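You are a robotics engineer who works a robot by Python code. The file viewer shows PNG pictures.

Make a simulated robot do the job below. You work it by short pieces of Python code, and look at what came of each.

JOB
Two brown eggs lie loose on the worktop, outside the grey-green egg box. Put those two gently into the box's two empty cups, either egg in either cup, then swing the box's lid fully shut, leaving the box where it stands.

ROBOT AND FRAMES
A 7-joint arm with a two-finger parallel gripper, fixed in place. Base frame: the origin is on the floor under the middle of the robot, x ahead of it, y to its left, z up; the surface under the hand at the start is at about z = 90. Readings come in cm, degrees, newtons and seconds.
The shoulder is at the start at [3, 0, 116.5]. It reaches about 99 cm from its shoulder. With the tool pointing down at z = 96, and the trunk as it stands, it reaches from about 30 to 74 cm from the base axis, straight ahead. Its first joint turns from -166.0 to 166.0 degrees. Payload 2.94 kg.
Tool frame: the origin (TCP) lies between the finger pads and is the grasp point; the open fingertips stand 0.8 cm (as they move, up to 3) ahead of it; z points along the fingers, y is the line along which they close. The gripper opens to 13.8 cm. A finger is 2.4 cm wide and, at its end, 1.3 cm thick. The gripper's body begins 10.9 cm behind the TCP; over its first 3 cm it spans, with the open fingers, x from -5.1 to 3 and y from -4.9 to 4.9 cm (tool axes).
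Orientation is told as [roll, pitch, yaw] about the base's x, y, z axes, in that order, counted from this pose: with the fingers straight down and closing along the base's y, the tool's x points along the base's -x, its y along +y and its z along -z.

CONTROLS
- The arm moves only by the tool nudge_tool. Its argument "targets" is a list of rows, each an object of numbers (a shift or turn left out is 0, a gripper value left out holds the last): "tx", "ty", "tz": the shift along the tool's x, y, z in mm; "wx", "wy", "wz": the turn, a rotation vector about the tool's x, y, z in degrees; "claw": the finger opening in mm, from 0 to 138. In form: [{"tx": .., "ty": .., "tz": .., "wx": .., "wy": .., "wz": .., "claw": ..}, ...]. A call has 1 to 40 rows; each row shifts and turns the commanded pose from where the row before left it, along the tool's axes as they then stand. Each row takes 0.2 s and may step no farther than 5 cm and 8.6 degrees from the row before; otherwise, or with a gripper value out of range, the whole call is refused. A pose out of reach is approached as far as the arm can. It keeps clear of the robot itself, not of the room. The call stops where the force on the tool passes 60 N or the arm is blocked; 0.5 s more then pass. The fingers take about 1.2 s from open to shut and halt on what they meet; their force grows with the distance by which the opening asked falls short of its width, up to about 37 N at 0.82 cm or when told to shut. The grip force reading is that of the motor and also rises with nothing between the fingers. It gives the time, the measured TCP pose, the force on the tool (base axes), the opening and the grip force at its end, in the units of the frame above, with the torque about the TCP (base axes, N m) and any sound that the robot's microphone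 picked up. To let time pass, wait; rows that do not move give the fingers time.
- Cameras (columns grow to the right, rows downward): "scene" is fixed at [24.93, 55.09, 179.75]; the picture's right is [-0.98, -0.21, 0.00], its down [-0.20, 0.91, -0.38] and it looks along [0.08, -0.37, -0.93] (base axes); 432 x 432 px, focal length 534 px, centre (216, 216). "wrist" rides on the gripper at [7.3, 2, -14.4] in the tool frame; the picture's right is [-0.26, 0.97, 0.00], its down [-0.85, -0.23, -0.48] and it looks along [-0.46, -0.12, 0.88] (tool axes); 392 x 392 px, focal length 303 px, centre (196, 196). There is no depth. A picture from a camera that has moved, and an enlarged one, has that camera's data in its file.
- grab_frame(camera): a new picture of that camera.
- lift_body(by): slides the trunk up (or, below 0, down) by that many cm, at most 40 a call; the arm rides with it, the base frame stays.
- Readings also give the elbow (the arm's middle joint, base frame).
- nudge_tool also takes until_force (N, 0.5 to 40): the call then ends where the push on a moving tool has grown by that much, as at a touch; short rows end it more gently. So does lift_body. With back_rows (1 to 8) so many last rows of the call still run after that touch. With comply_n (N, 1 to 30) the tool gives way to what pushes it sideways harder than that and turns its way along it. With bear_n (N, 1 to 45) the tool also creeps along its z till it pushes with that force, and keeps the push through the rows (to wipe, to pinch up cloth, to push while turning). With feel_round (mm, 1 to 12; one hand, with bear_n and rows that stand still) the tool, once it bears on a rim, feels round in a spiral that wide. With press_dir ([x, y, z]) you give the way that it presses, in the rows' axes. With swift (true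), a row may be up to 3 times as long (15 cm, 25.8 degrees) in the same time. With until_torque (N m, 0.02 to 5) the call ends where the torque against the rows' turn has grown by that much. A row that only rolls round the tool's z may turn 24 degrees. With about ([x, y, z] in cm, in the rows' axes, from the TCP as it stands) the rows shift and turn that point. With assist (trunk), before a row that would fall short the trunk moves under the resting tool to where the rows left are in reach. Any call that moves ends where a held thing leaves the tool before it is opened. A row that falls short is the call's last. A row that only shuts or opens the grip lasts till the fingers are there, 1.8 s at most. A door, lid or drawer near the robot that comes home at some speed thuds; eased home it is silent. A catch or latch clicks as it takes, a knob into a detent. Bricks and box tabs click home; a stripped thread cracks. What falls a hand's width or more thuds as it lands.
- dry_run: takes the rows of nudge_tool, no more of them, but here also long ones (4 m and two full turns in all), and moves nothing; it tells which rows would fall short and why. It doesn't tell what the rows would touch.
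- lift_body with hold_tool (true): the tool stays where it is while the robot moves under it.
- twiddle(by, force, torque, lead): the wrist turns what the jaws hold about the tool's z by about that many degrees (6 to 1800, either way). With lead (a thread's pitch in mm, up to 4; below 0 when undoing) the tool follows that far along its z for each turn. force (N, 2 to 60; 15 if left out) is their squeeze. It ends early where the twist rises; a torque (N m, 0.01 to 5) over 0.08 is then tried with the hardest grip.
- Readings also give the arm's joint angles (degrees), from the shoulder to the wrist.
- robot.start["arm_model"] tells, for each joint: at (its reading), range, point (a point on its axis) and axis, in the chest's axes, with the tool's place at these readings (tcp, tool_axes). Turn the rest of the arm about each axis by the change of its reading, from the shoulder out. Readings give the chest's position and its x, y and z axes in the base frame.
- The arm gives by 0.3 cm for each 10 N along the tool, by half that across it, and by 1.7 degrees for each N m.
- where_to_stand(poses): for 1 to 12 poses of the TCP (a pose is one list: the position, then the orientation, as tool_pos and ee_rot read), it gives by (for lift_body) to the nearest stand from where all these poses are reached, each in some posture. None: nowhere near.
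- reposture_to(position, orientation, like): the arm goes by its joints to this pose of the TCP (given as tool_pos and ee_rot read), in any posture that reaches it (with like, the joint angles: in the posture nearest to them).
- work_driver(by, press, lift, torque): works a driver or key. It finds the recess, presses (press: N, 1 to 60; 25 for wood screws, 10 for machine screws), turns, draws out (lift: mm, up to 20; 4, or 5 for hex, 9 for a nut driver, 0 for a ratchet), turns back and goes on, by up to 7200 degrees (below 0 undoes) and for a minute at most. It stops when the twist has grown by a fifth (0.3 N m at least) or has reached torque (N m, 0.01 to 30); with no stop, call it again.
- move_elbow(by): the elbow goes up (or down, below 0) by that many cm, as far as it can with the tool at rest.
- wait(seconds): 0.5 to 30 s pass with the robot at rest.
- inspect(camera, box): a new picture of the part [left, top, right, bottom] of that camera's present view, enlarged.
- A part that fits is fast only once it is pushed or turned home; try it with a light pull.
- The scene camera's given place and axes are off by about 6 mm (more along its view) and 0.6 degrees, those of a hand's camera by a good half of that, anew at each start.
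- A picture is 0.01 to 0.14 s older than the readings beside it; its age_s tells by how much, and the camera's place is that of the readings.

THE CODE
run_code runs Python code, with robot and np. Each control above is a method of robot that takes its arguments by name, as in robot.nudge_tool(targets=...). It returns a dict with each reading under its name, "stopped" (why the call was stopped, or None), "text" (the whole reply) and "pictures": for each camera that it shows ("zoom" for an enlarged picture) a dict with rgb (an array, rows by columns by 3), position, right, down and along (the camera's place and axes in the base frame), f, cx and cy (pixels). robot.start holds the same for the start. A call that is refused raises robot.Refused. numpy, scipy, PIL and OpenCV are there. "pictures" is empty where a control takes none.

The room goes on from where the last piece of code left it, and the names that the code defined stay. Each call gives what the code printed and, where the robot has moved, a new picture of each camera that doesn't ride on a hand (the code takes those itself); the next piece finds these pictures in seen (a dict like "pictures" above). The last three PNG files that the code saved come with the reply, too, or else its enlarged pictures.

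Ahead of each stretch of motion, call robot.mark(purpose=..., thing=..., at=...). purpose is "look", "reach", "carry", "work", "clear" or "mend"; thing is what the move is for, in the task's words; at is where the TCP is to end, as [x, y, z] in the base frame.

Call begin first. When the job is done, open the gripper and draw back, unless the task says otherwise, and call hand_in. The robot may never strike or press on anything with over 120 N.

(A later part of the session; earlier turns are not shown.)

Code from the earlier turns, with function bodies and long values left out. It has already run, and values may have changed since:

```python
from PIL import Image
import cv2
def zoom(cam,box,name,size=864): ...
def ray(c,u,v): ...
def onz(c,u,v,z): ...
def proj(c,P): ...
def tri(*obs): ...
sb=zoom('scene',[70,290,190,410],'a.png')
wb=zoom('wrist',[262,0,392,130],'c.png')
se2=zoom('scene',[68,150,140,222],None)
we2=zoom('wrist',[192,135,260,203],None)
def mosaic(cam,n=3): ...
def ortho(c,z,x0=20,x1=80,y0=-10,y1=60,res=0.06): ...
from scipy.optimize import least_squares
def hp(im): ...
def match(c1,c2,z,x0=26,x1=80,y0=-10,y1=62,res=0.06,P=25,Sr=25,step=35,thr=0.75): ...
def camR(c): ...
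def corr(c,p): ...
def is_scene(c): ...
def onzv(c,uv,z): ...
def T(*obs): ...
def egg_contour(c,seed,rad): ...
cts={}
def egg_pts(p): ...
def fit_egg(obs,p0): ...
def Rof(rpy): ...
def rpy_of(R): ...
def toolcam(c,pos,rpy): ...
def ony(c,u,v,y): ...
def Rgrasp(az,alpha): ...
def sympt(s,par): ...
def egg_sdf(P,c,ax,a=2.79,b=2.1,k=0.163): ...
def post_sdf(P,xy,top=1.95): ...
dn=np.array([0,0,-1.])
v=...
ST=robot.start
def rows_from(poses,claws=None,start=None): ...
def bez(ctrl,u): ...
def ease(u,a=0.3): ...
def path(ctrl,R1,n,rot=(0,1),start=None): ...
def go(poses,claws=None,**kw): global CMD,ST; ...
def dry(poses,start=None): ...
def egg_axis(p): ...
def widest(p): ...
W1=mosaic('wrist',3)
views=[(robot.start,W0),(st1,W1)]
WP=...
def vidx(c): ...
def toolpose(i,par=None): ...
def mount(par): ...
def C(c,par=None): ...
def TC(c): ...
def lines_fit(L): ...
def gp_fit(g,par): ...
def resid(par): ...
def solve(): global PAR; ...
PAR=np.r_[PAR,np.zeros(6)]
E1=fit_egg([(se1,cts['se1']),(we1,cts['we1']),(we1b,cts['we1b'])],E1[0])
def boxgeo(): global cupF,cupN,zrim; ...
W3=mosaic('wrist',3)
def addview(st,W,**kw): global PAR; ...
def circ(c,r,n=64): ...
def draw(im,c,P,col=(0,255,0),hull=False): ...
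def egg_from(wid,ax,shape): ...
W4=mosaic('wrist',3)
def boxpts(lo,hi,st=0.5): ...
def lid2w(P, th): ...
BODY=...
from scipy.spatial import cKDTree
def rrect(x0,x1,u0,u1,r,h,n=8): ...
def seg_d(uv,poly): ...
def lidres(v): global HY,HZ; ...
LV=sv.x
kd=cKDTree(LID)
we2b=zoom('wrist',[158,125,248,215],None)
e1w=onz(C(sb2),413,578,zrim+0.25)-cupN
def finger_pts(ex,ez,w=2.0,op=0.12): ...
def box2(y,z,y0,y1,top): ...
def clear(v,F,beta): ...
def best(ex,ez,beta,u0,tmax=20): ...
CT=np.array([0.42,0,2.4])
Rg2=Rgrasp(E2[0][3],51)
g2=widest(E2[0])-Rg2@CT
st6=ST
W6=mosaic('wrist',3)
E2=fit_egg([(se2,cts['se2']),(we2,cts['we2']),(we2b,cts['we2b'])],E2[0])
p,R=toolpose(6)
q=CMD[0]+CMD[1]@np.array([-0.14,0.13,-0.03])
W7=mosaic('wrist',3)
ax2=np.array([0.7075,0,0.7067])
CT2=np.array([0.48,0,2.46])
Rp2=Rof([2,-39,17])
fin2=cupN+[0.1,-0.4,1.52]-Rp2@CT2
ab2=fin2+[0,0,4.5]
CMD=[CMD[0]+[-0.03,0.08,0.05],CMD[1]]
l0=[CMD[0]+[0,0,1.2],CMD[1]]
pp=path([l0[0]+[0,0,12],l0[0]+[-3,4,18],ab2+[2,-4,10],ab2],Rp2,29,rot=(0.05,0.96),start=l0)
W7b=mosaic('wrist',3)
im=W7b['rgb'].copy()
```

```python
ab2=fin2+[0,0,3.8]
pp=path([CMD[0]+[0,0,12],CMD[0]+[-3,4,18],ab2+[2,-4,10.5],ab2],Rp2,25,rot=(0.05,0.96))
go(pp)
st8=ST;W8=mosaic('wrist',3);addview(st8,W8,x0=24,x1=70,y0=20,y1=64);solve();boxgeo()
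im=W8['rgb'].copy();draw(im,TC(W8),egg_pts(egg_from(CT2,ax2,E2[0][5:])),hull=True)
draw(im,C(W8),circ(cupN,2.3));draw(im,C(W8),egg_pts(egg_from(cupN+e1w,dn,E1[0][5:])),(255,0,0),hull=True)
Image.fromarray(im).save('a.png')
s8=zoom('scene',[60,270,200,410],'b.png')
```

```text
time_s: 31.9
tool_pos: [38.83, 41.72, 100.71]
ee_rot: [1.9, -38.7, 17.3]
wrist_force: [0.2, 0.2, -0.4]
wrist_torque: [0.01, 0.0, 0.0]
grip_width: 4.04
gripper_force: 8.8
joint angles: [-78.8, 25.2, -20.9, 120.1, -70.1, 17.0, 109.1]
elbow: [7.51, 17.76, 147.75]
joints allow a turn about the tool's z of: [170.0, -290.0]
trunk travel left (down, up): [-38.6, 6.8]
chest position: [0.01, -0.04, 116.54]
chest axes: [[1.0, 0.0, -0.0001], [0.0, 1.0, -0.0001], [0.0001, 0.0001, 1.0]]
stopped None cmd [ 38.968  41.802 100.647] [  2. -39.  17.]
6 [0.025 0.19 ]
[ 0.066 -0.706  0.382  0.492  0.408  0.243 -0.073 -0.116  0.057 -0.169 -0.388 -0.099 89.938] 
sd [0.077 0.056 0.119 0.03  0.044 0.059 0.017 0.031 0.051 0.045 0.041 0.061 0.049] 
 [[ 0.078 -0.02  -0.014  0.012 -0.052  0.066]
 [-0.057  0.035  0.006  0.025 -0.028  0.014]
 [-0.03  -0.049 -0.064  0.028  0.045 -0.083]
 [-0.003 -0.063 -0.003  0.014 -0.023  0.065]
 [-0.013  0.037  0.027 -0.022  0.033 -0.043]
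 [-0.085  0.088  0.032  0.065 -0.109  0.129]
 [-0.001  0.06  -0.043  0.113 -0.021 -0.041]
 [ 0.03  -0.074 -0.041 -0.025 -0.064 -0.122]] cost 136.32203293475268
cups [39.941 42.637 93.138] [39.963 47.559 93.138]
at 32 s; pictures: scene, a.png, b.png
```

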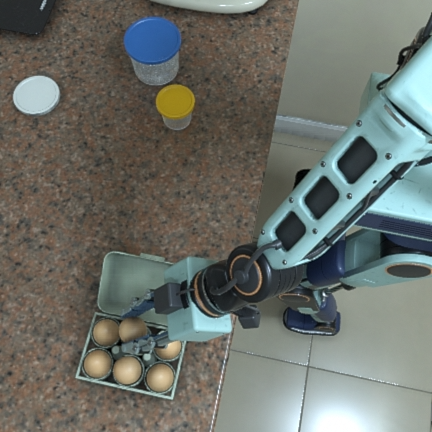

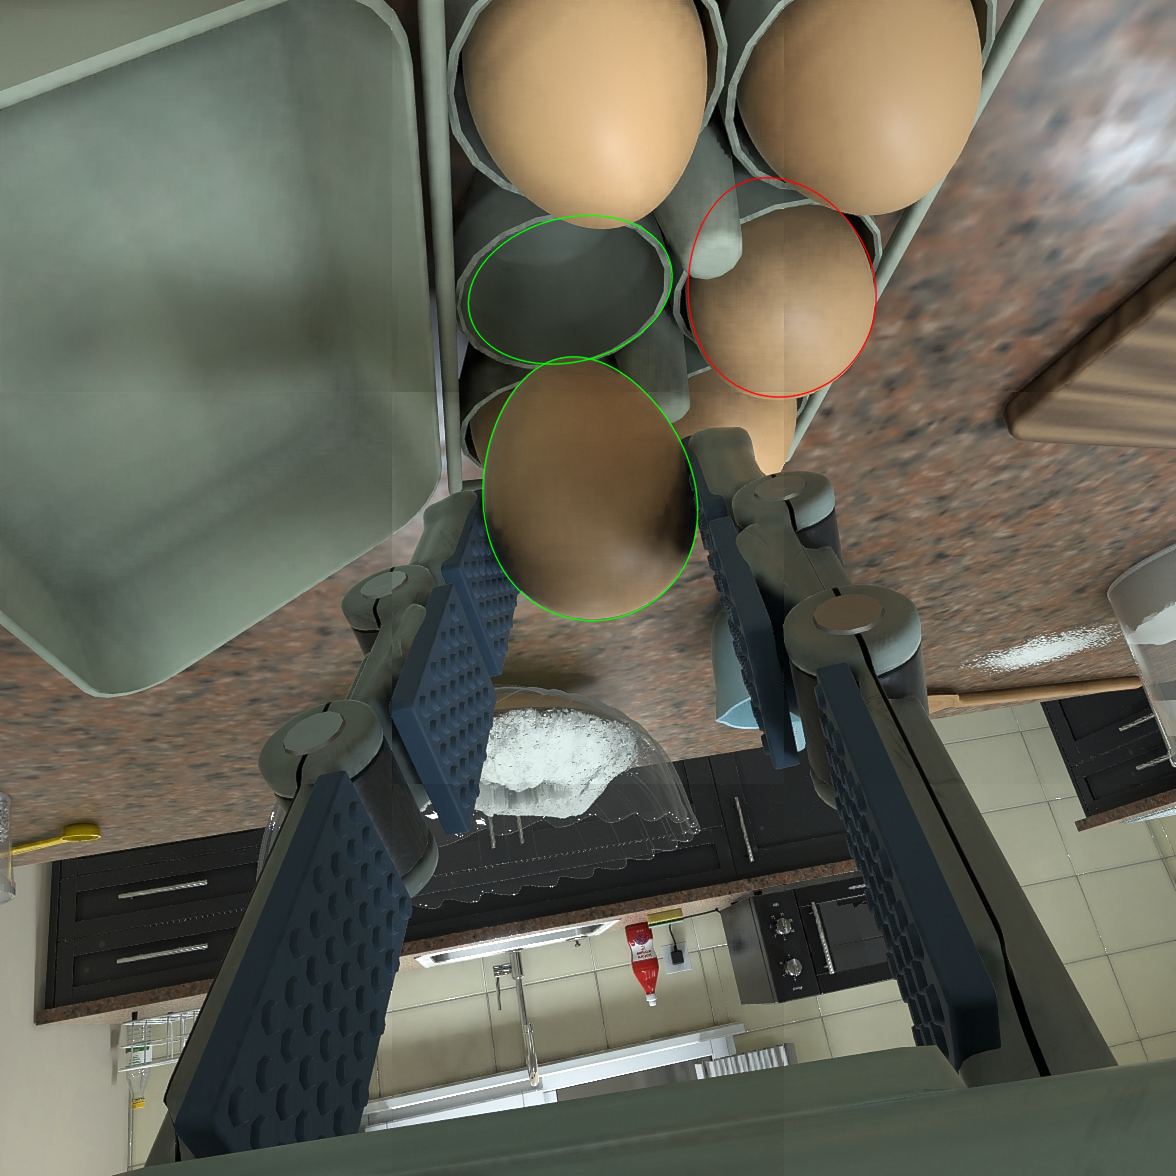

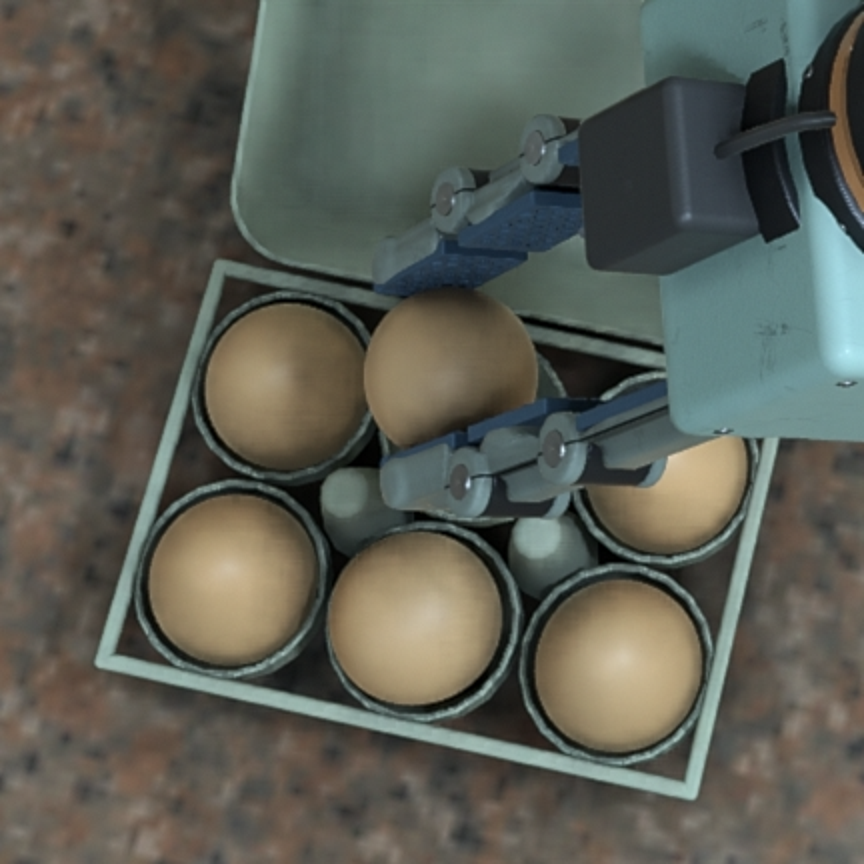

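```python
WP.append([(sb,(553,479)),(W3,(418,321)),(W4,(422,467)),(W8,(715,257))]);solve();boxgeo()
CMD=list(toolpose(7))
Rp2=Rof([2,-39,17]);fin2=cupN+[0.08,-0.38,1.55]-Rp2@CT2
go(path([fin2+[0,0,2.6],fin2+[0,0,0.8],fin2],Rp2,10,rot=(0,0.5)),until_force=2.5)
st9=ST;W9=mosaic('wrist',3);addview(st9,W9,x0=24,x1=70,y0=20,y1=64);solve();boxgeo()
p,R=toolpose(8);v=np.r_[p+R@CT2-cupN,rpy_of(R)];print('egg rel cup',v,clear(v,finger_pts(.68,.54),45))
im=W9['rgb'].copy();draw(im,TC(W9),egg_pts(egg_from(CT2,ax2,E2[0][5:])),hull=True)
draw(im,C(W9),circ(cupN,2.3));draw(im,C(W9),egg_pts(egg_from(cupN+e1w,dn,E1[0][5:])),(255,0,0),hull=True)
Image.fromarray(im).save('a.png')
s9=zoom('scene',[95,300,175,380],'b.png')
```

```text
[ 0.072 -0.708  0.38   0.492  0.405  0.24  -0.074 -0.118  0.053 -0.172 -0.388 -0.102 89.942] 
sd [0.076 0.056 0.118 0.03  0.044 0.057 0.017 0.031 0.051 0.045 0.041 0.06  0.049] 
 [[ 0.079 -0.02  -0.015  0.014 -0.051  0.067]
 [-0.059  0.036  0.007  0.025 -0.027  0.014]
 [-0.032 -0.049 -0.063  0.028  0.046 -0.083]
 [ 0.002 -0.061 -0.004  0.01  -0.022  0.065]
 [-0.007  0.041  0.027 -0.033  0.037 -0.05 ]
 [-0.085  0.088  0.032  0.063 -0.112  0.129]
 [-0.002  0.06  -0.043  0.112 -0.023 -0.041]
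 [ 0.023 -0.083 -0.04  -0.012 -0.076 -0.113]] cost 136.90214715744756
cups [39.939 42.637 93.142] [39.961 47.558 93.142]
time_s: 34.2
tool_pos: [39.14, 41.99, 96.83]
ee_rot: [2.2, -39.0, 16.6]
wrist_force: [0.5, 0.4, -0.3]
wrist_torque: [0.01, 0.03, -0.02]
grip_width: 4.04
gripper_force: 8.8
joint angles: [-85.2, 32.3, -28.5, 120.3, -83.5, 11.4, 127.5]
elbow: [6.44, 21.74, 145.76]
joints allow a turn about the tool's z of: [200.0, -300.0]
trunk travel left (down, up): [-38.6, 6.8]
chest position: [0.01, -0.05, 116.54]
chest axes: [[1.0, 0.0, -0.0001], [0.0, 1.0, -0.0001], [0.0001, 0.0001, 1.0]]
stopped None cmd [38.921 41.832 96.904] [  2. -39.  17.]
Traceback (most recent call last):
  File "code31", line 5, in <module>
    st9=ST;W9=mosaic('wrist',3);addview(st9,W9,x0=24,x1=70,y0=20,y1=64);solve();boxgeo()
                                ~~~~~~~^^^^^^^^^^^^^^^^^^^^^^^^^^^^^^^^
  File "code19", line 4, in addview
    M=match(C(S0),C(W),PAR[12],thr=0.85,step=25,**kw);print(len(M),np.median(M[:,7:],0))
                                                                             ~^^^^^^
IndexError: too many indices for array: array is 1-dimensional, but 2 were indexed
at 34 s; pictures: scene, 224_zoom.png, 225_zoom.png, 226_zoom.png
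```

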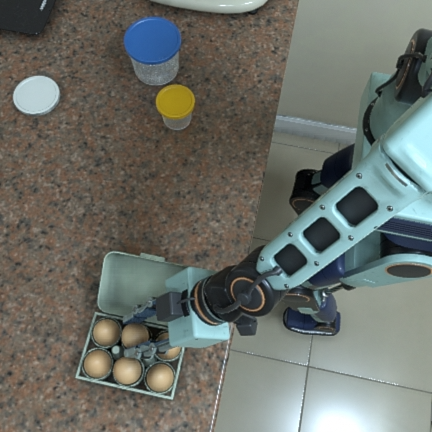

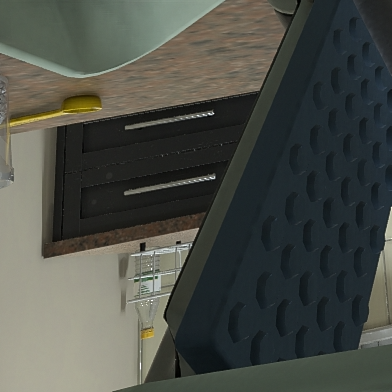

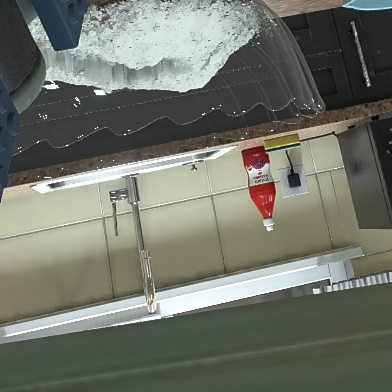

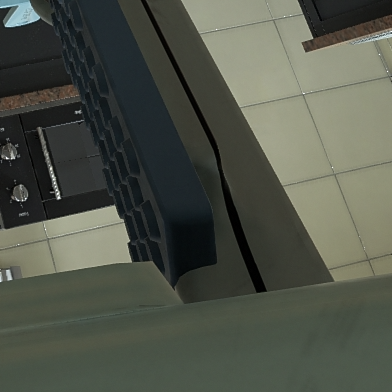

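```python
solve();boxgeo()
p,R=toolpose(8);v=np.r_[p+R@CT2-cupN,rpy_of(R)];print('egg rel cup',v,clear(v,finger_pts(.68,.54),45))
im=W9['rgb'].copy();draw(im,TC(W9),egg_pts(egg_from(CT2,ax2,E2[0][5:])),hull=True)
draw(im,C(W9),circ(cupN,2.3));draw(im,C(W9),egg_pts(egg_from(cupN+e1w,dn,E1[0][5:])),(255,0,0),hull=True)
Image.fromarray(im).save('a.png')
s9=zoom('scene',[70,290,190,410],'b.png')
```

```text
[ 0.072 -0.708  0.38   0.492  0.405  0.24  -0.074 -0.118  0.053 -0.172 -0.388 -0.102 89.942] 
sd [0.076 0.056 0.118 0.03  0.044 0.057 0.017 0.031 0.051 0.045 0.041 0.06  0.049] 
 [[ 0.079 -0.02  -0.015  0.014 -0.051  0.067]
 [-0.059  0.036  0.007  0.025 -0.027  0.014]
 [-0.032 -0.049 -0.063  0.028  0.046 -0.083]
 [ 0.002 -0.061 -0.004  0.01  -0.022  0.065]
 [-0.007  0.041  0.027 -0.033  0.037 -0.05 ]
 [-0.085  0.088  0.032  0.063 -0.112  0.129]
 [-0.002  0.06  -0.043  0.112 -0.023 -0.041]
 [ 0.023 -0.083 -0.04  -0.012 -0.076 -0.113]
 [-0.045  0.    -0.047  0.055 -0.066 -0.041]] cost 138.14048610426687
cups [39.939 42.637 93.142] [39.961 47.558 93.142]
egg rel cup [  0.257  -0.219   1.431   2.244 -39.079  16.531] (array([ 0.504,  0.304,  0.041,  1.032,  0.328,  1.941,  1.57 , -0.17 ]), np.float64(0.14015646338894383), np.float64(6.150756030056856))
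at 34 s; pictures: a.png, b.png
```

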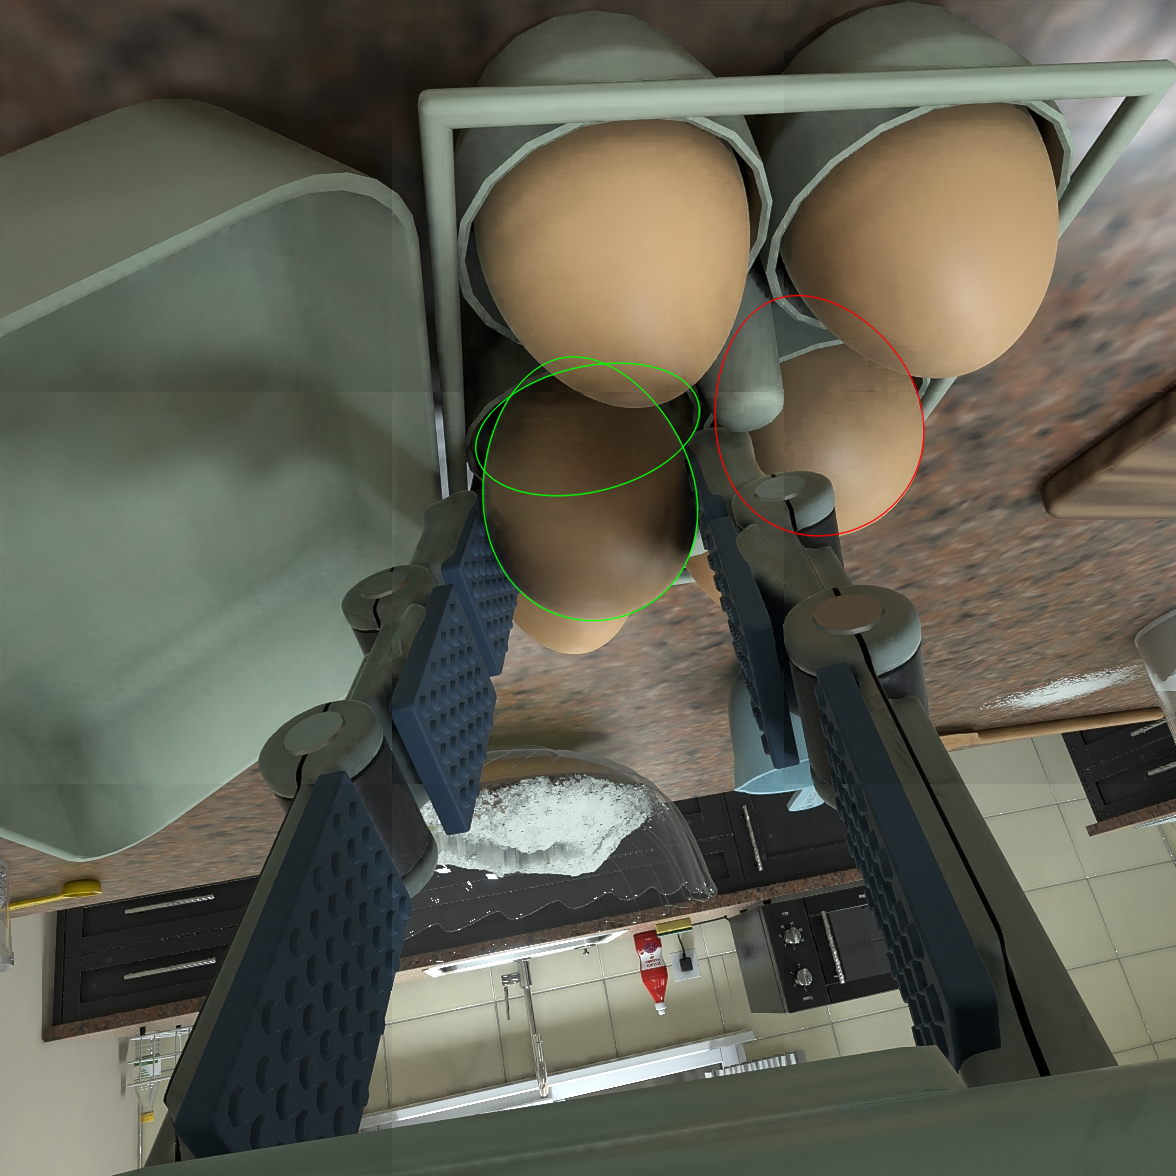

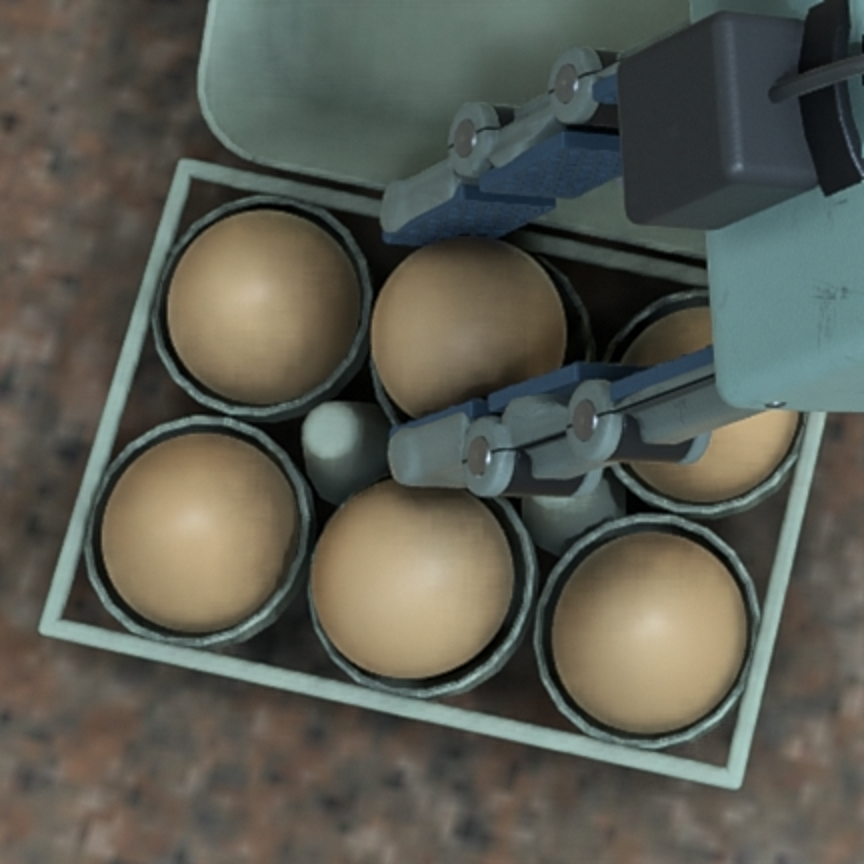

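```python
CMD=list(toolpose(8))
q=CMD[0]+[-0.05,-0.07,0]
robot.mark(purpose='clear',thing='far brown egg',at=[float(v) for v in q])
go([(q,CMD[1])]*3,[41.3]*3)
W10=mosaic('wrist',3);Image.fromarray(W10['rgb']).save('a.png')
s9=zoom('scene',[70,290,190,410],'b.png')
```

```text
time_s: 35.0
tool_pos: [38.93, 42.0, 96.87]
ee_rot: [2.2, -39.0, 16.6]
wrist_force: [0.1, 0.4, 0.3]
mean force: [-0.07, -0.06, 0.25]
wrist_torque: [0.01, 0.0, 0.0]
grip_width: 4.25
gripper_force: 0.0
joint angles: [-85.4, 32.3, -28.7, 120.5, -83.9, 11.4, 128.0]
elbow: [6.23, 21.69, 145.48]
joints allow a turn about the tool's z of: [200.0, -300.0]
trunk travel left (down, up): [-38.6, 6.8]
chest position: [-0.0, -0.05, 116.54]
chest axes: [[1.0, 0.0, 0.0], [0.0, 1.0, 0.0], [0.0, 0.0, 1.0]]
stopped None cmd [39.045 41.92  96.783] [  2.244 -39.079  16.531]
at 35 s; pictures: scene, a.png, b.png
```

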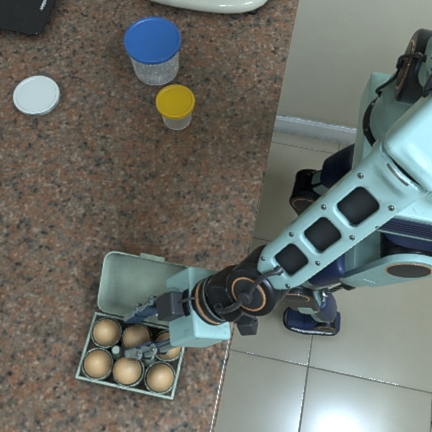

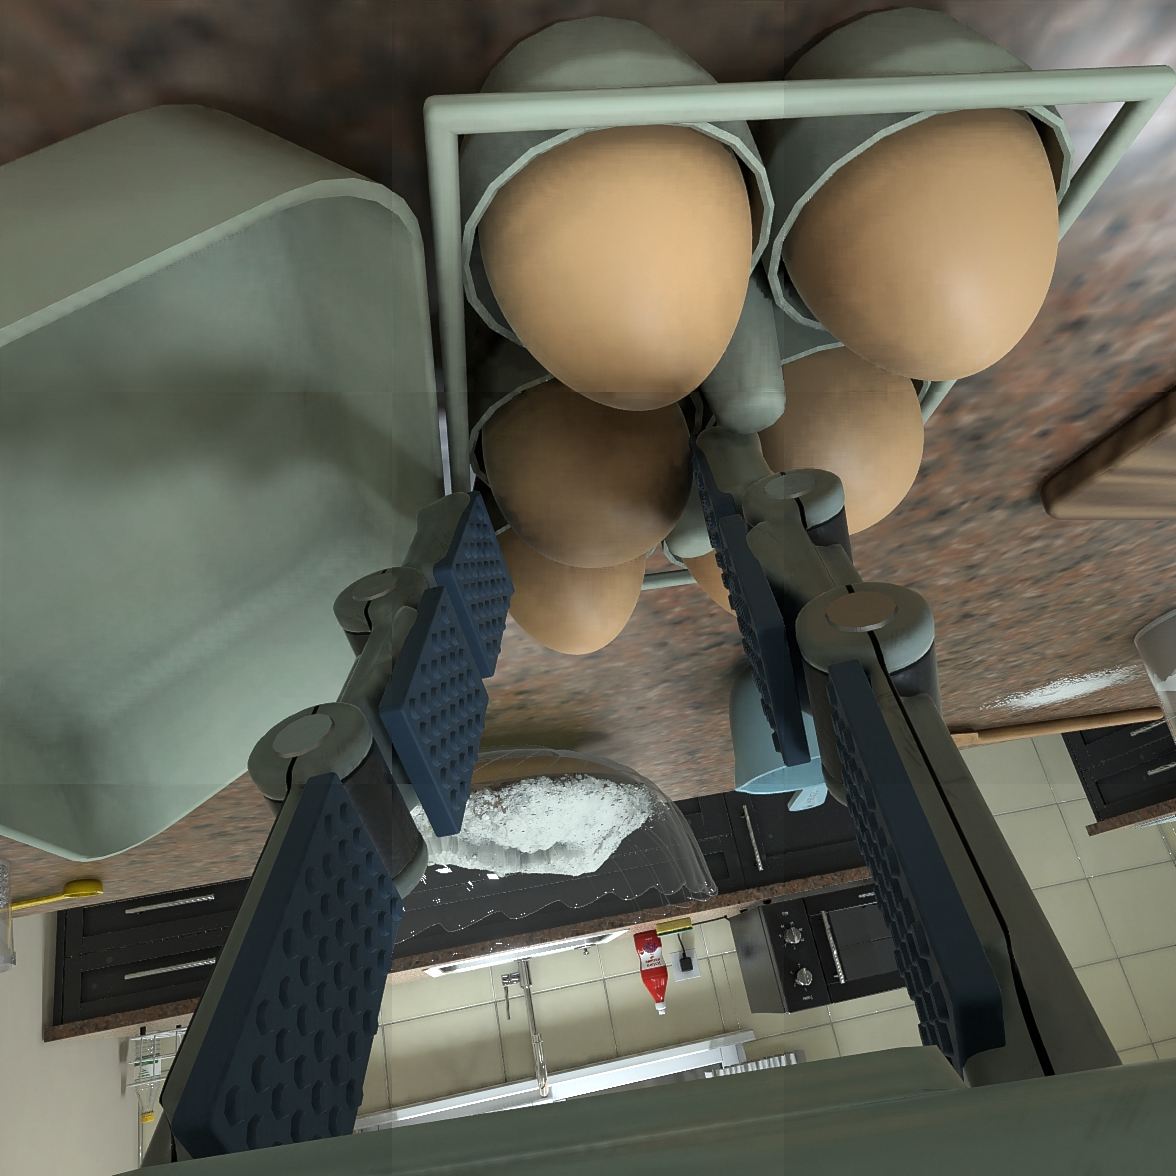

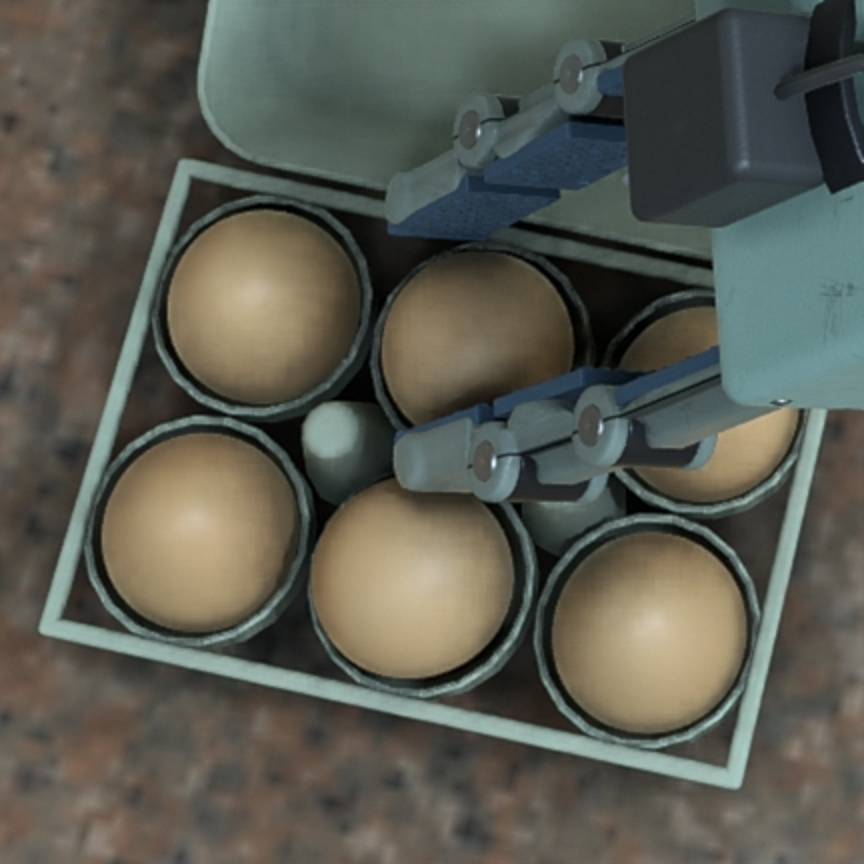

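```python
sv=least_squares(lidres,LV,loss='soft_l1');LV=sv.x;lidres(LV);print(LV)
silobs=[(wb,[(240,95),(205,150),(198,215),(222,480),(250,730),(272,780),(320,808)]),
        (W1,[(882,125),(869,195),(875,213),(886,234),(950,292),(1050,385),(1170,495)]),
        (W9,[(10,151),(80,124),(140,101),(165,99),(200,106),(260,128),(330,161)])]
def lidrings(v,th=None):
    return np.vstack([rrect(LV[3]+a,LV[4]-a,a,LV[5]-a,max(LV[6]-a*v[4],.3),h) for a,h in((0,0),(v[0],v[1]),(v[2],v[3]))])
def silres(v):
    P=lid2w(lidrings(v),LV[2])
    return np.concatenate([seg_d(np.array(u,float),proj(C(c),P)[cv2.convexHull(proj(C(c),P).astype(np.float32),returnPoints=False)[:,0]]) for c,u in silobs])
s2=least_squares(silres,[.4,2.7,1,3.3,.3],loss='soft_l1');print(s2.x,s2.fun.round(1))
ims=[]
for c in (W9,W1):
    im=c['rgb'].copy();Pq=lid2w(lidrings(s2.x),LV[2])
    for i in range(3):draw(im,C(c),Pq[32*i:32*i+32])
    ims.append(im)
Image.fromarray(np.hstack([ims[0][:900,:600],ims[1][:900,700:]])).save('a.png')
```

```text
[ 39.627  93.493 150.157  32.32   47.634  10.408   1.914]
[ 0.536  2.858  0.829  3.197 -0.243] [1.4 1.6 2.9 0.1 0.5 1.  0.6 0.3 0.6 0.3 0.7 2.  0.2 0.9 0.8 0.8 1.4 1.3 2.5 0.2 0.5]
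at 35 s; pictures: a.png
```

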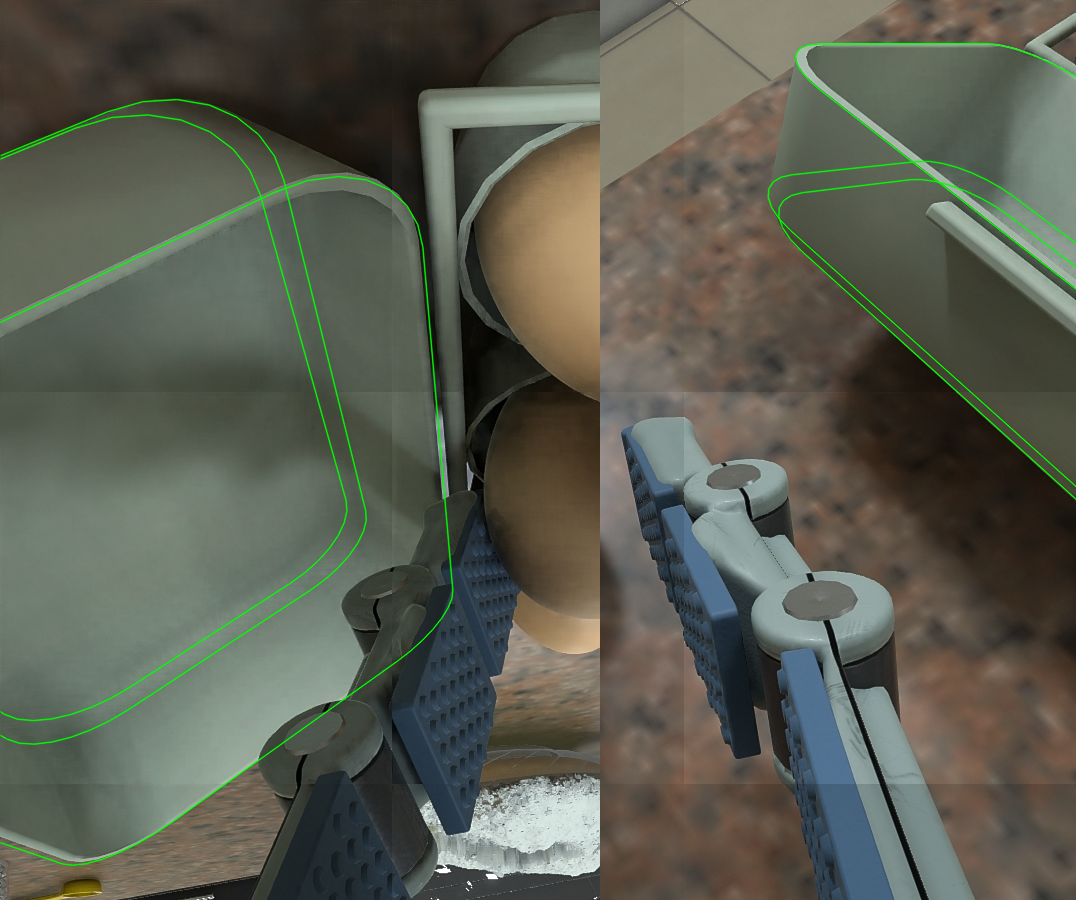

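```python
HY,HZ=39.75,93.4
def e_(a): return np.array([0,np.cos(np.radians(a)),np.sin(np.radians(a))])
def lidpose(th,ph,ut=8.0,w=5.2,tipz=2.93,gap=0):
    ht=3.2+max(0,(9.8-ut)*np.tan(np.radians(th-ph)))+gap
    tip=lid2w([40.0,ut,ht],th)[0]
    return tip+tipz*e_(ph)+w/2*e_(ph-90),Rof([ph-90,0,0])
Lb=boxpts([32.3,.15,0],[47.65,10.56,3.2],0.25);Lb=Lb[(Lb[:,2]>0.01)|(Lb[:,0]<32.4)|(Lb[:,0]>47.6)|(Lb[:,1]<.2)|(Lb[:,1]>10.5)]
Lb=np.vstack([Lb,boxpts([37.9,10.5,0],[42,11.05,.45],.2)])
kd=cKDTree(lid2w(Lb,150.2))
def fingers(w): return np.vstack([boxpts([-1.25,w/2,-4],[1.25,w/2+1.35,3],.25)*[1,s,1] for s in(1,-1)]+[boxpts([-1.4,w/2+.3,-6],[1.4,w/2+2.25,.1],.25)*[1,s,1] for s in(1,-1)])
pL,RL=lidpose(150.2,135,gap=0.7);print(pL)
pp=path([CMD[0]+[-1,-0.3,11],CMD[0]+[0,-6,15],pL+11*e_(125),pL+5*e_(135),pL],RL,22,rot=(0.17,0.8))
for p,R in pp: print(p,rpy_of(R),'%.2f'%kd.query(p+fingers(5.2)@R.T)[0].min())
sw=[lidpose(th,np.interp(th,[25,60,150],[72,85,135])) for th in np.linspace(150,25,16)]
dry(pp+sw)
```

```text
[40.    30.393 97.477]
[39.021 41.912 97.052] [  2.244 -39.079  16.531] 0.39
[38.954 41.87  97.838] [  2.244 -39.079  16.531] 1.17
[38.861 41.748 99.079] [  2.244 -39.079  16.531] 2.41
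[ 38.765  41.468 100.669] [  2.294 -39.053  16.499] 4.01
[ 38.696  40.929 102.458] [  3.396 -38.466  15.796] 5.79
[ 38.679  40.016 104.253] [  5.881 -37.068  14.246] 6.25
[ 38.734  38.654 105.814] [  9.592 -34.775  12.022] 6.04
[ 38.852  37.007 106.843] [ 14.313 -31.484   9.379] 5.50
[ 39.009  35.22  107.33 ] [ 19.154 -27.648   6.92 ] 4.85
[ 39.186  33.415 107.329] [ 23.655 -23.65    4.902] 4.07
[ 39.366  31.711 106.905] [ 27.88  -19.526   3.278] 3.40
[ 39.536  30.225 106.128] [ 31.887 -15.305   2.01 ] 2.97
[ 39.686  29.059 105.074] [ 35.729 -11.01    1.067] 2.53
[ 39.807  28.292 103.822] [39.317 -6.828  0.445] 2.14
[ 39.898  27.975 102.449] [42.047 -3.567  0.147] 1.88
[ 39.956  28.11  101.067] [43.884 -1.352  0.034] 1.19
[39.984 28.554 99.898] [44.843 -0.19   0.003] 0.20
[39.996 29.11  98.977] [45.  0.  0.] 0.36
[39.999 29.637 98.296] [45.  0.  0.] 0.44
[40.    30.049 97.833] [45.  0.  0.] 0.49
[40.    30.307 97.565] [45.  0.  0.] 0.49
[40.    30.393 97.477] [45.  0.  0.] 0.50
max step 20.721338717864537 5.6952016672179715
every row is in reach
at 35 s; pictures: scene
```

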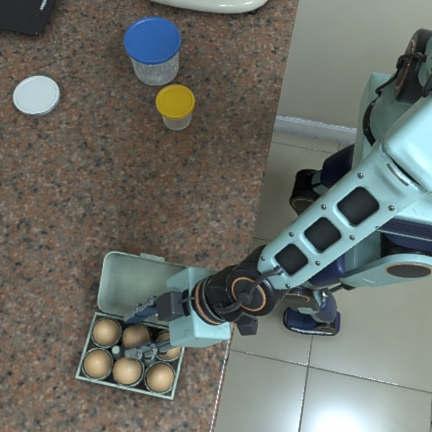

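```python
pL,RL=lidpose(150.2,135,gap=0.85)
pp=path([CMD[0]+[-1,-0.3,11],CMD[0]+[0,-7,15],pL+12*e_(135),pL+5*e_(143),pL],RL,20,rot=(0.17,0.8))
cl=[kd.query(p+fingers(5.2)@R.T)[0].min() for p,R in pp];print(np.round(cl,2))
assert min(cl[2:])>0.55
robot.mark(purpose='reach',thing="egg box's lid",at=[float(v) for v in pL])
go(pp,[None]*3+[47,52]+[None]*15)
W11=mosaic('wrist',3);Image.fromarray(W11['rgb']).save('a.png')
s11=zoom('scene',[50,215,245,410],'b.png')
```

```text
[0.45 1.38 2.86 4.71 5.96 5.89 5.22 4.48 3.78 3.45 3.21 3.06 2.87 2.23 1.04 0.75 0.76 0.7  0.65 0.64]
time_s: 39.9
tool_pos: [39.99, 30.42, 97.43]
ee_rot: [44.9, 0.1, -0.1]
wrist_force: [0.0, 0.2, -0.1]
wrist_torque: [-0.03, -0.03, 0.01]
grip_width: 5.22
gripper_force: 0.1
joint angles: [18.1, 35.6, 40.7, 125.3, 58.4, 24.8, -39.2]
elbow: [25.58, -5.05, 144.41]
joints allow a turn about the tool's z of: [220.0, -250.0]
trunk travel left (down, up): [-38.6, 6.8]
chest position: [0.01, -0.04, 116.53]
chest axes: [[1.0, 0.0, -0.0001], [0.0, 1.0, -0.0001], [0.0001, 0.0001, 1.0]]
stopped None cmd [40.    30.319 97.347] [45.  0.  0.]
at 40 s; pictures: scene, a.png, b.png
```

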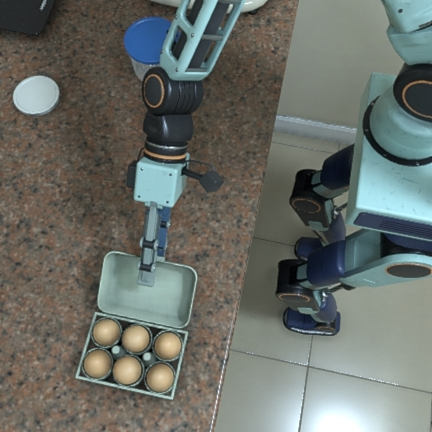

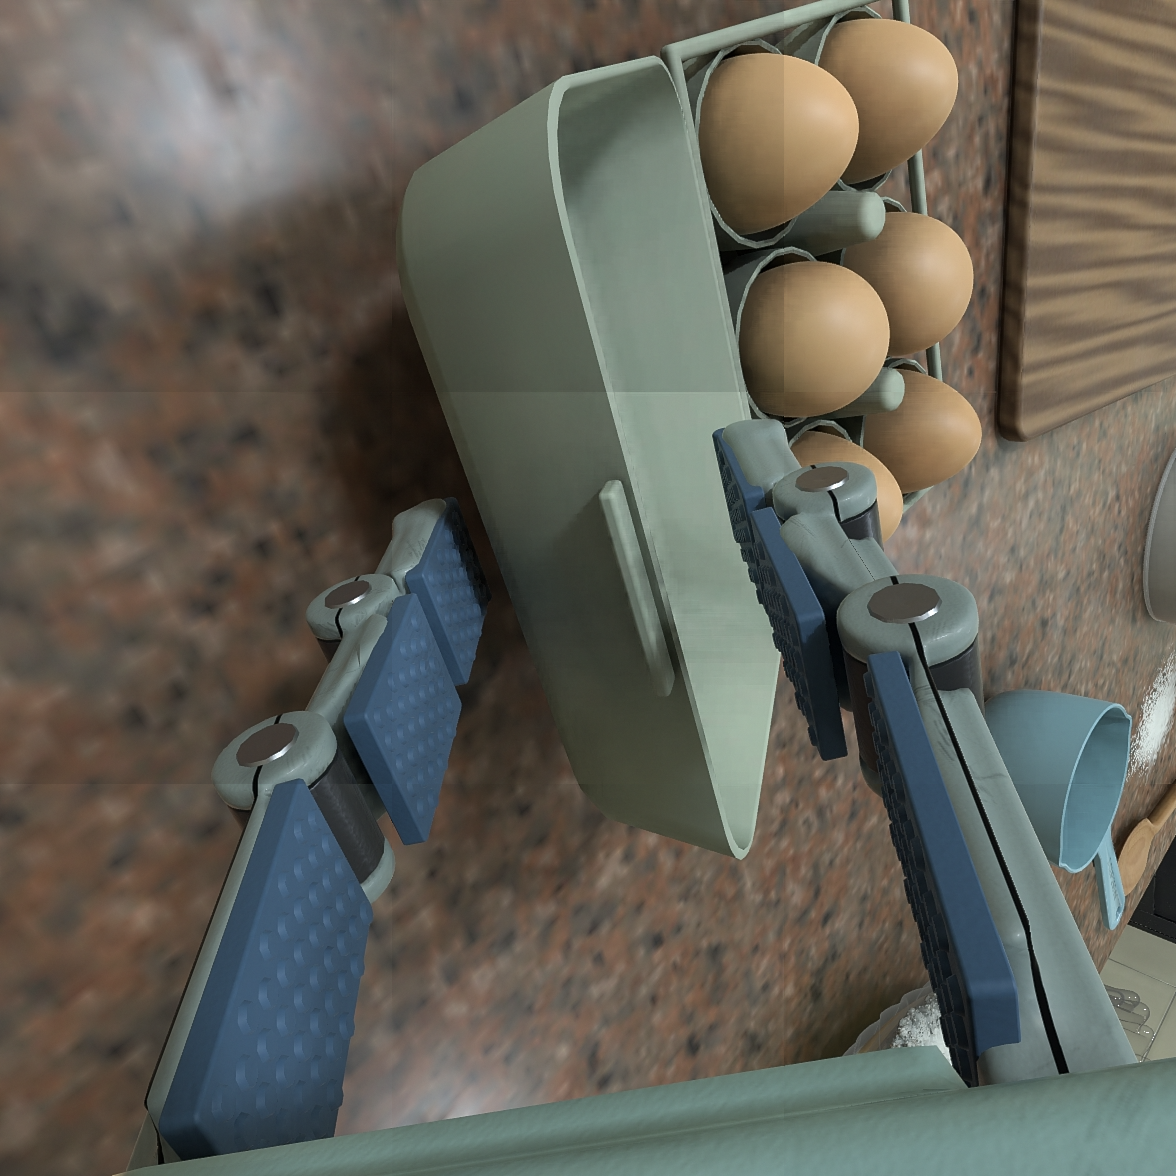

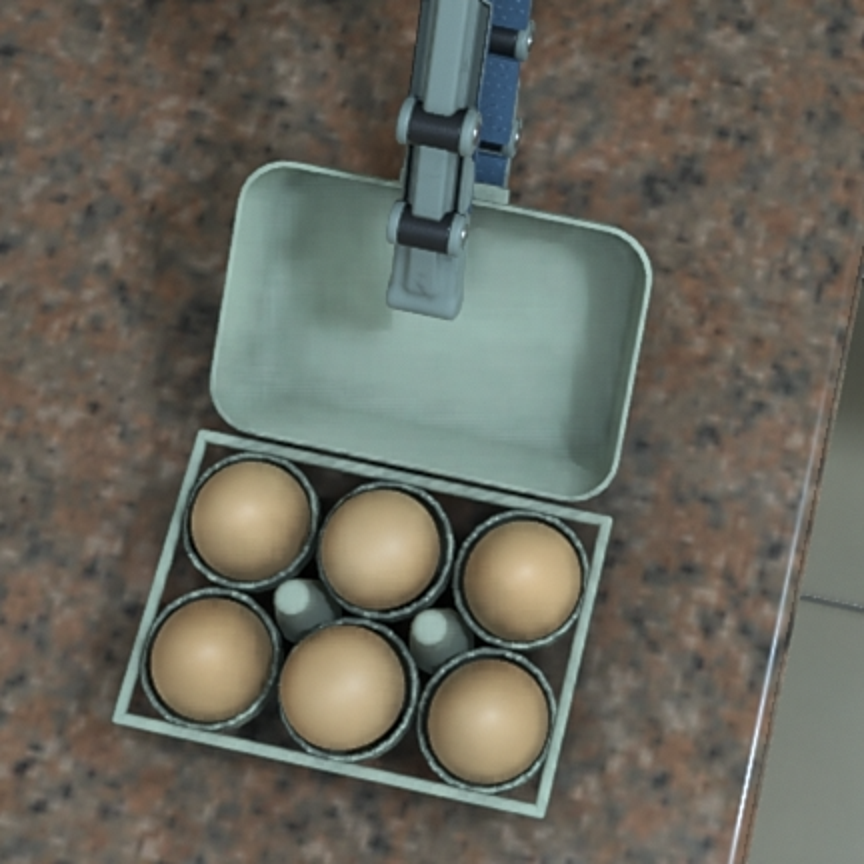

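```python
CMD=[CMD[0]+[0,0.05,0.04],CMD[1]]
phi=lambda th: np.interp(th,[25,60,150.2],[72,85,135])
n=11
sw=[]
for i in range(1,n+1):
    s_=ease(i/n);th=150.2+(112-150.2)*s_
    sw.append(lidpose(th,phi(th),gap=0.85*max(0,1-s_/0.5)))
robot.mark(purpose='work',thing="egg box's lid",at=[float(v) for v in sw[-1][0]])
go(sw)
W12=mosaic('wrist',3);Image.fromarray(W12['rgb']).save('a.png')
s12=zoom('scene',[50,215,245,410],None)
def lidring(th): return lid2w(rrect(32.32,47.63,.15,10.56,1.91,-0.02),th)
im=s12['rgb'].copy();draw(im,C(s12),lidring(112));Image.fromarray(im).save('b.png')
```

```text
time_s: 42.4
tool_pos: [40.12, 34.89, 103.4]
ee_rot: [23.8, 0.0, 0.0]
wrist_force: [-0.3, 0.7, 0.0]
wrist_torque: [0.0, -0.01, -0.02]
grip_width: 5.22
gripper_force: 0.1
joint angles: [-18.0, 21.2, 17.6, 111.6, 22.7, 36.8, 16.9]
elbow: [17.89, 5.96, 149.06]
joints allow a turn about the tool's z of: [170.0, -260.0]
trunk travel left (down, up): [-38.6, 6.8]
chest position: [-0.01, -0.05, 116.53]
chest axes: [[1.0, 0.0, 0.0001], [0.0, 1.0, 0.0], [-0.0001, 0.0, 1.0]]
stopped None cmd [ 40.     34.981 103.349] [23.825  0.     0.   ]
at 42 s; pictures: scene, a.png, b.png
```

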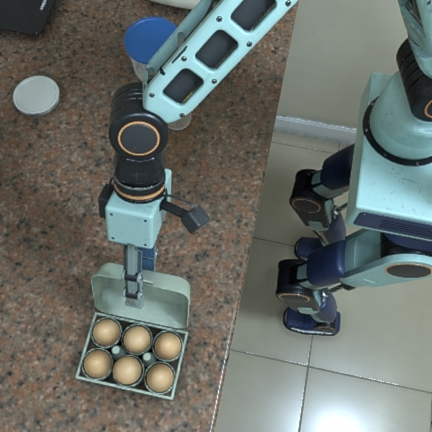

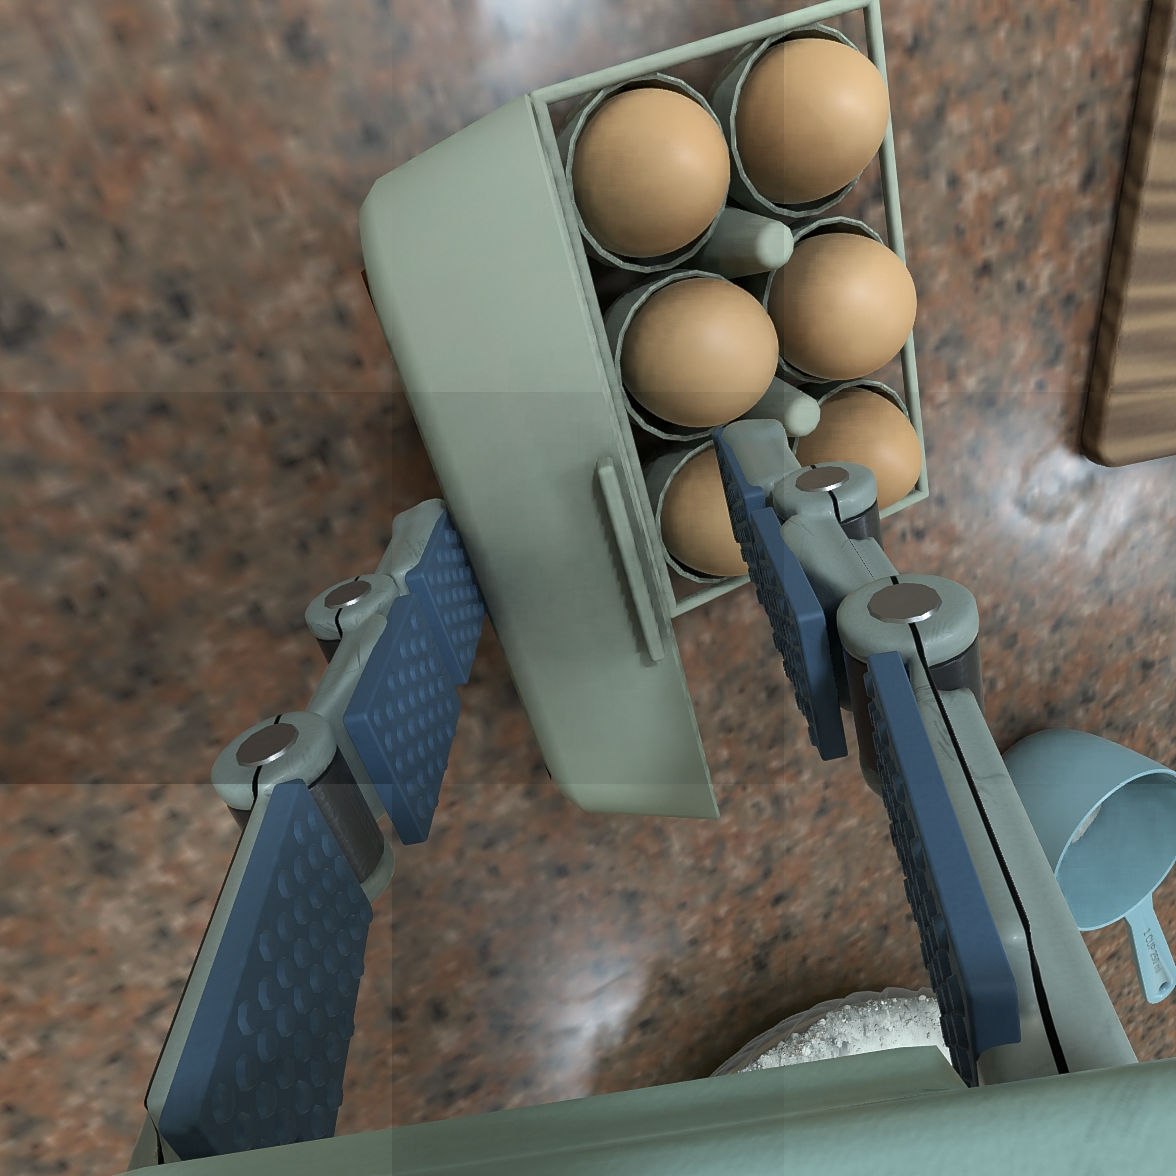

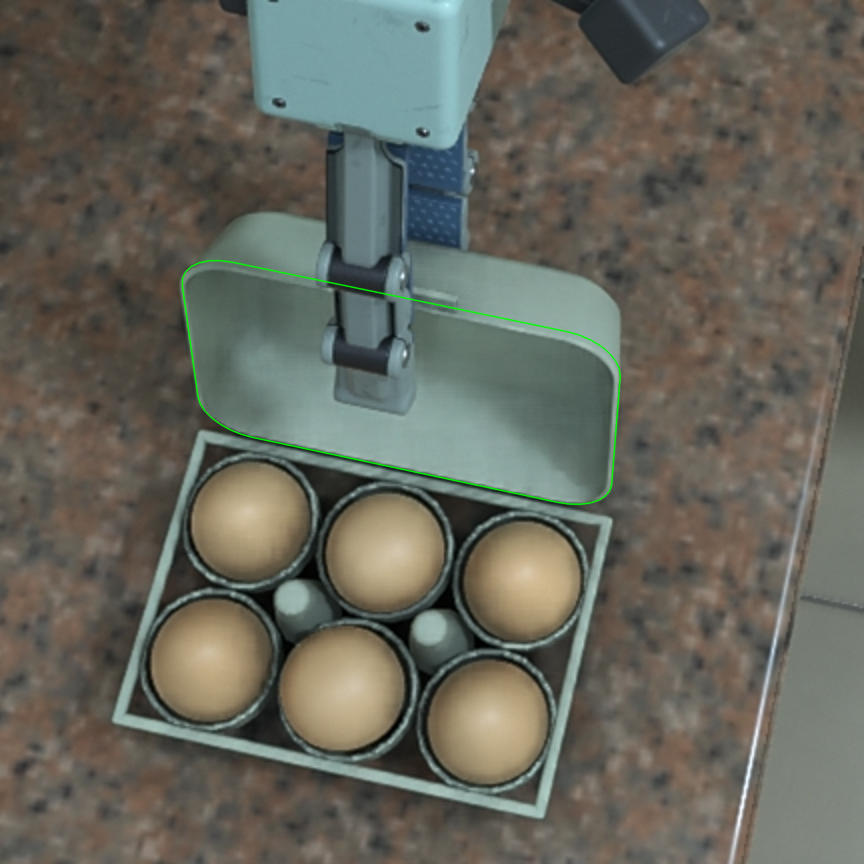

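```python
n=14;sw=[]
for i in range(1,n+1):
    s_=ease(i/n);th=112+(54-112)*s_
    sw.append(lidpose(th,phi(th),ut=8-0.4*s_))
robot.mark(purpose='work',thing="egg box's lid",at=[float(v) for v in sw[-1][0]])
go(sw)
st13=ST;W13=mosaic('wrist',3);views.append((st13,W13));PAR=np.r_[PAR,np.zeros(6)]
im=W13['rgb'].copy();draw(im,C(W13),lidring(54));Image.fromarray(im).save('a.png')
s13=zoom('scene',[50,215,245,410],None)
im=s13['rgb'].copy();draw(im,C(s13),lidring(54));Image.fromarray(im).save('b.png')
```

```text
time_s: 45.5
tool_pos: [40.12, 44.48, 104.0]
ee_rot: [-7.1, 0.2, 0.0]
wrist_force: [0.6, 0.2, 0.1]
wrist_torque: [-0.04, 0.0, 0.02]
grip_width: 5.22
gripper_force: 0.0
joint angles: [-49.5, 42.3, 4.6, 69.8, -7.6, 74.0, 55.7]
elbow: [20.51, 20.62, 140.99]
joints allow a turn about the tool's z of: [140.0, -250.0]
trunk travel left (down, up): [-38.6, 6.8]
chest position: [-0.0, -0.05, 116.52]
chest axes: [[1.0, 0.0, -0.0001], [0.0, 1.0, 0.0], [0.0001, 0.0, 1.0]]
stopped None cmd [ 40.     44.576 104.009] [-7.229  0.     0.   ]
at 46 s; pictures: scene, a.png, b.png
```

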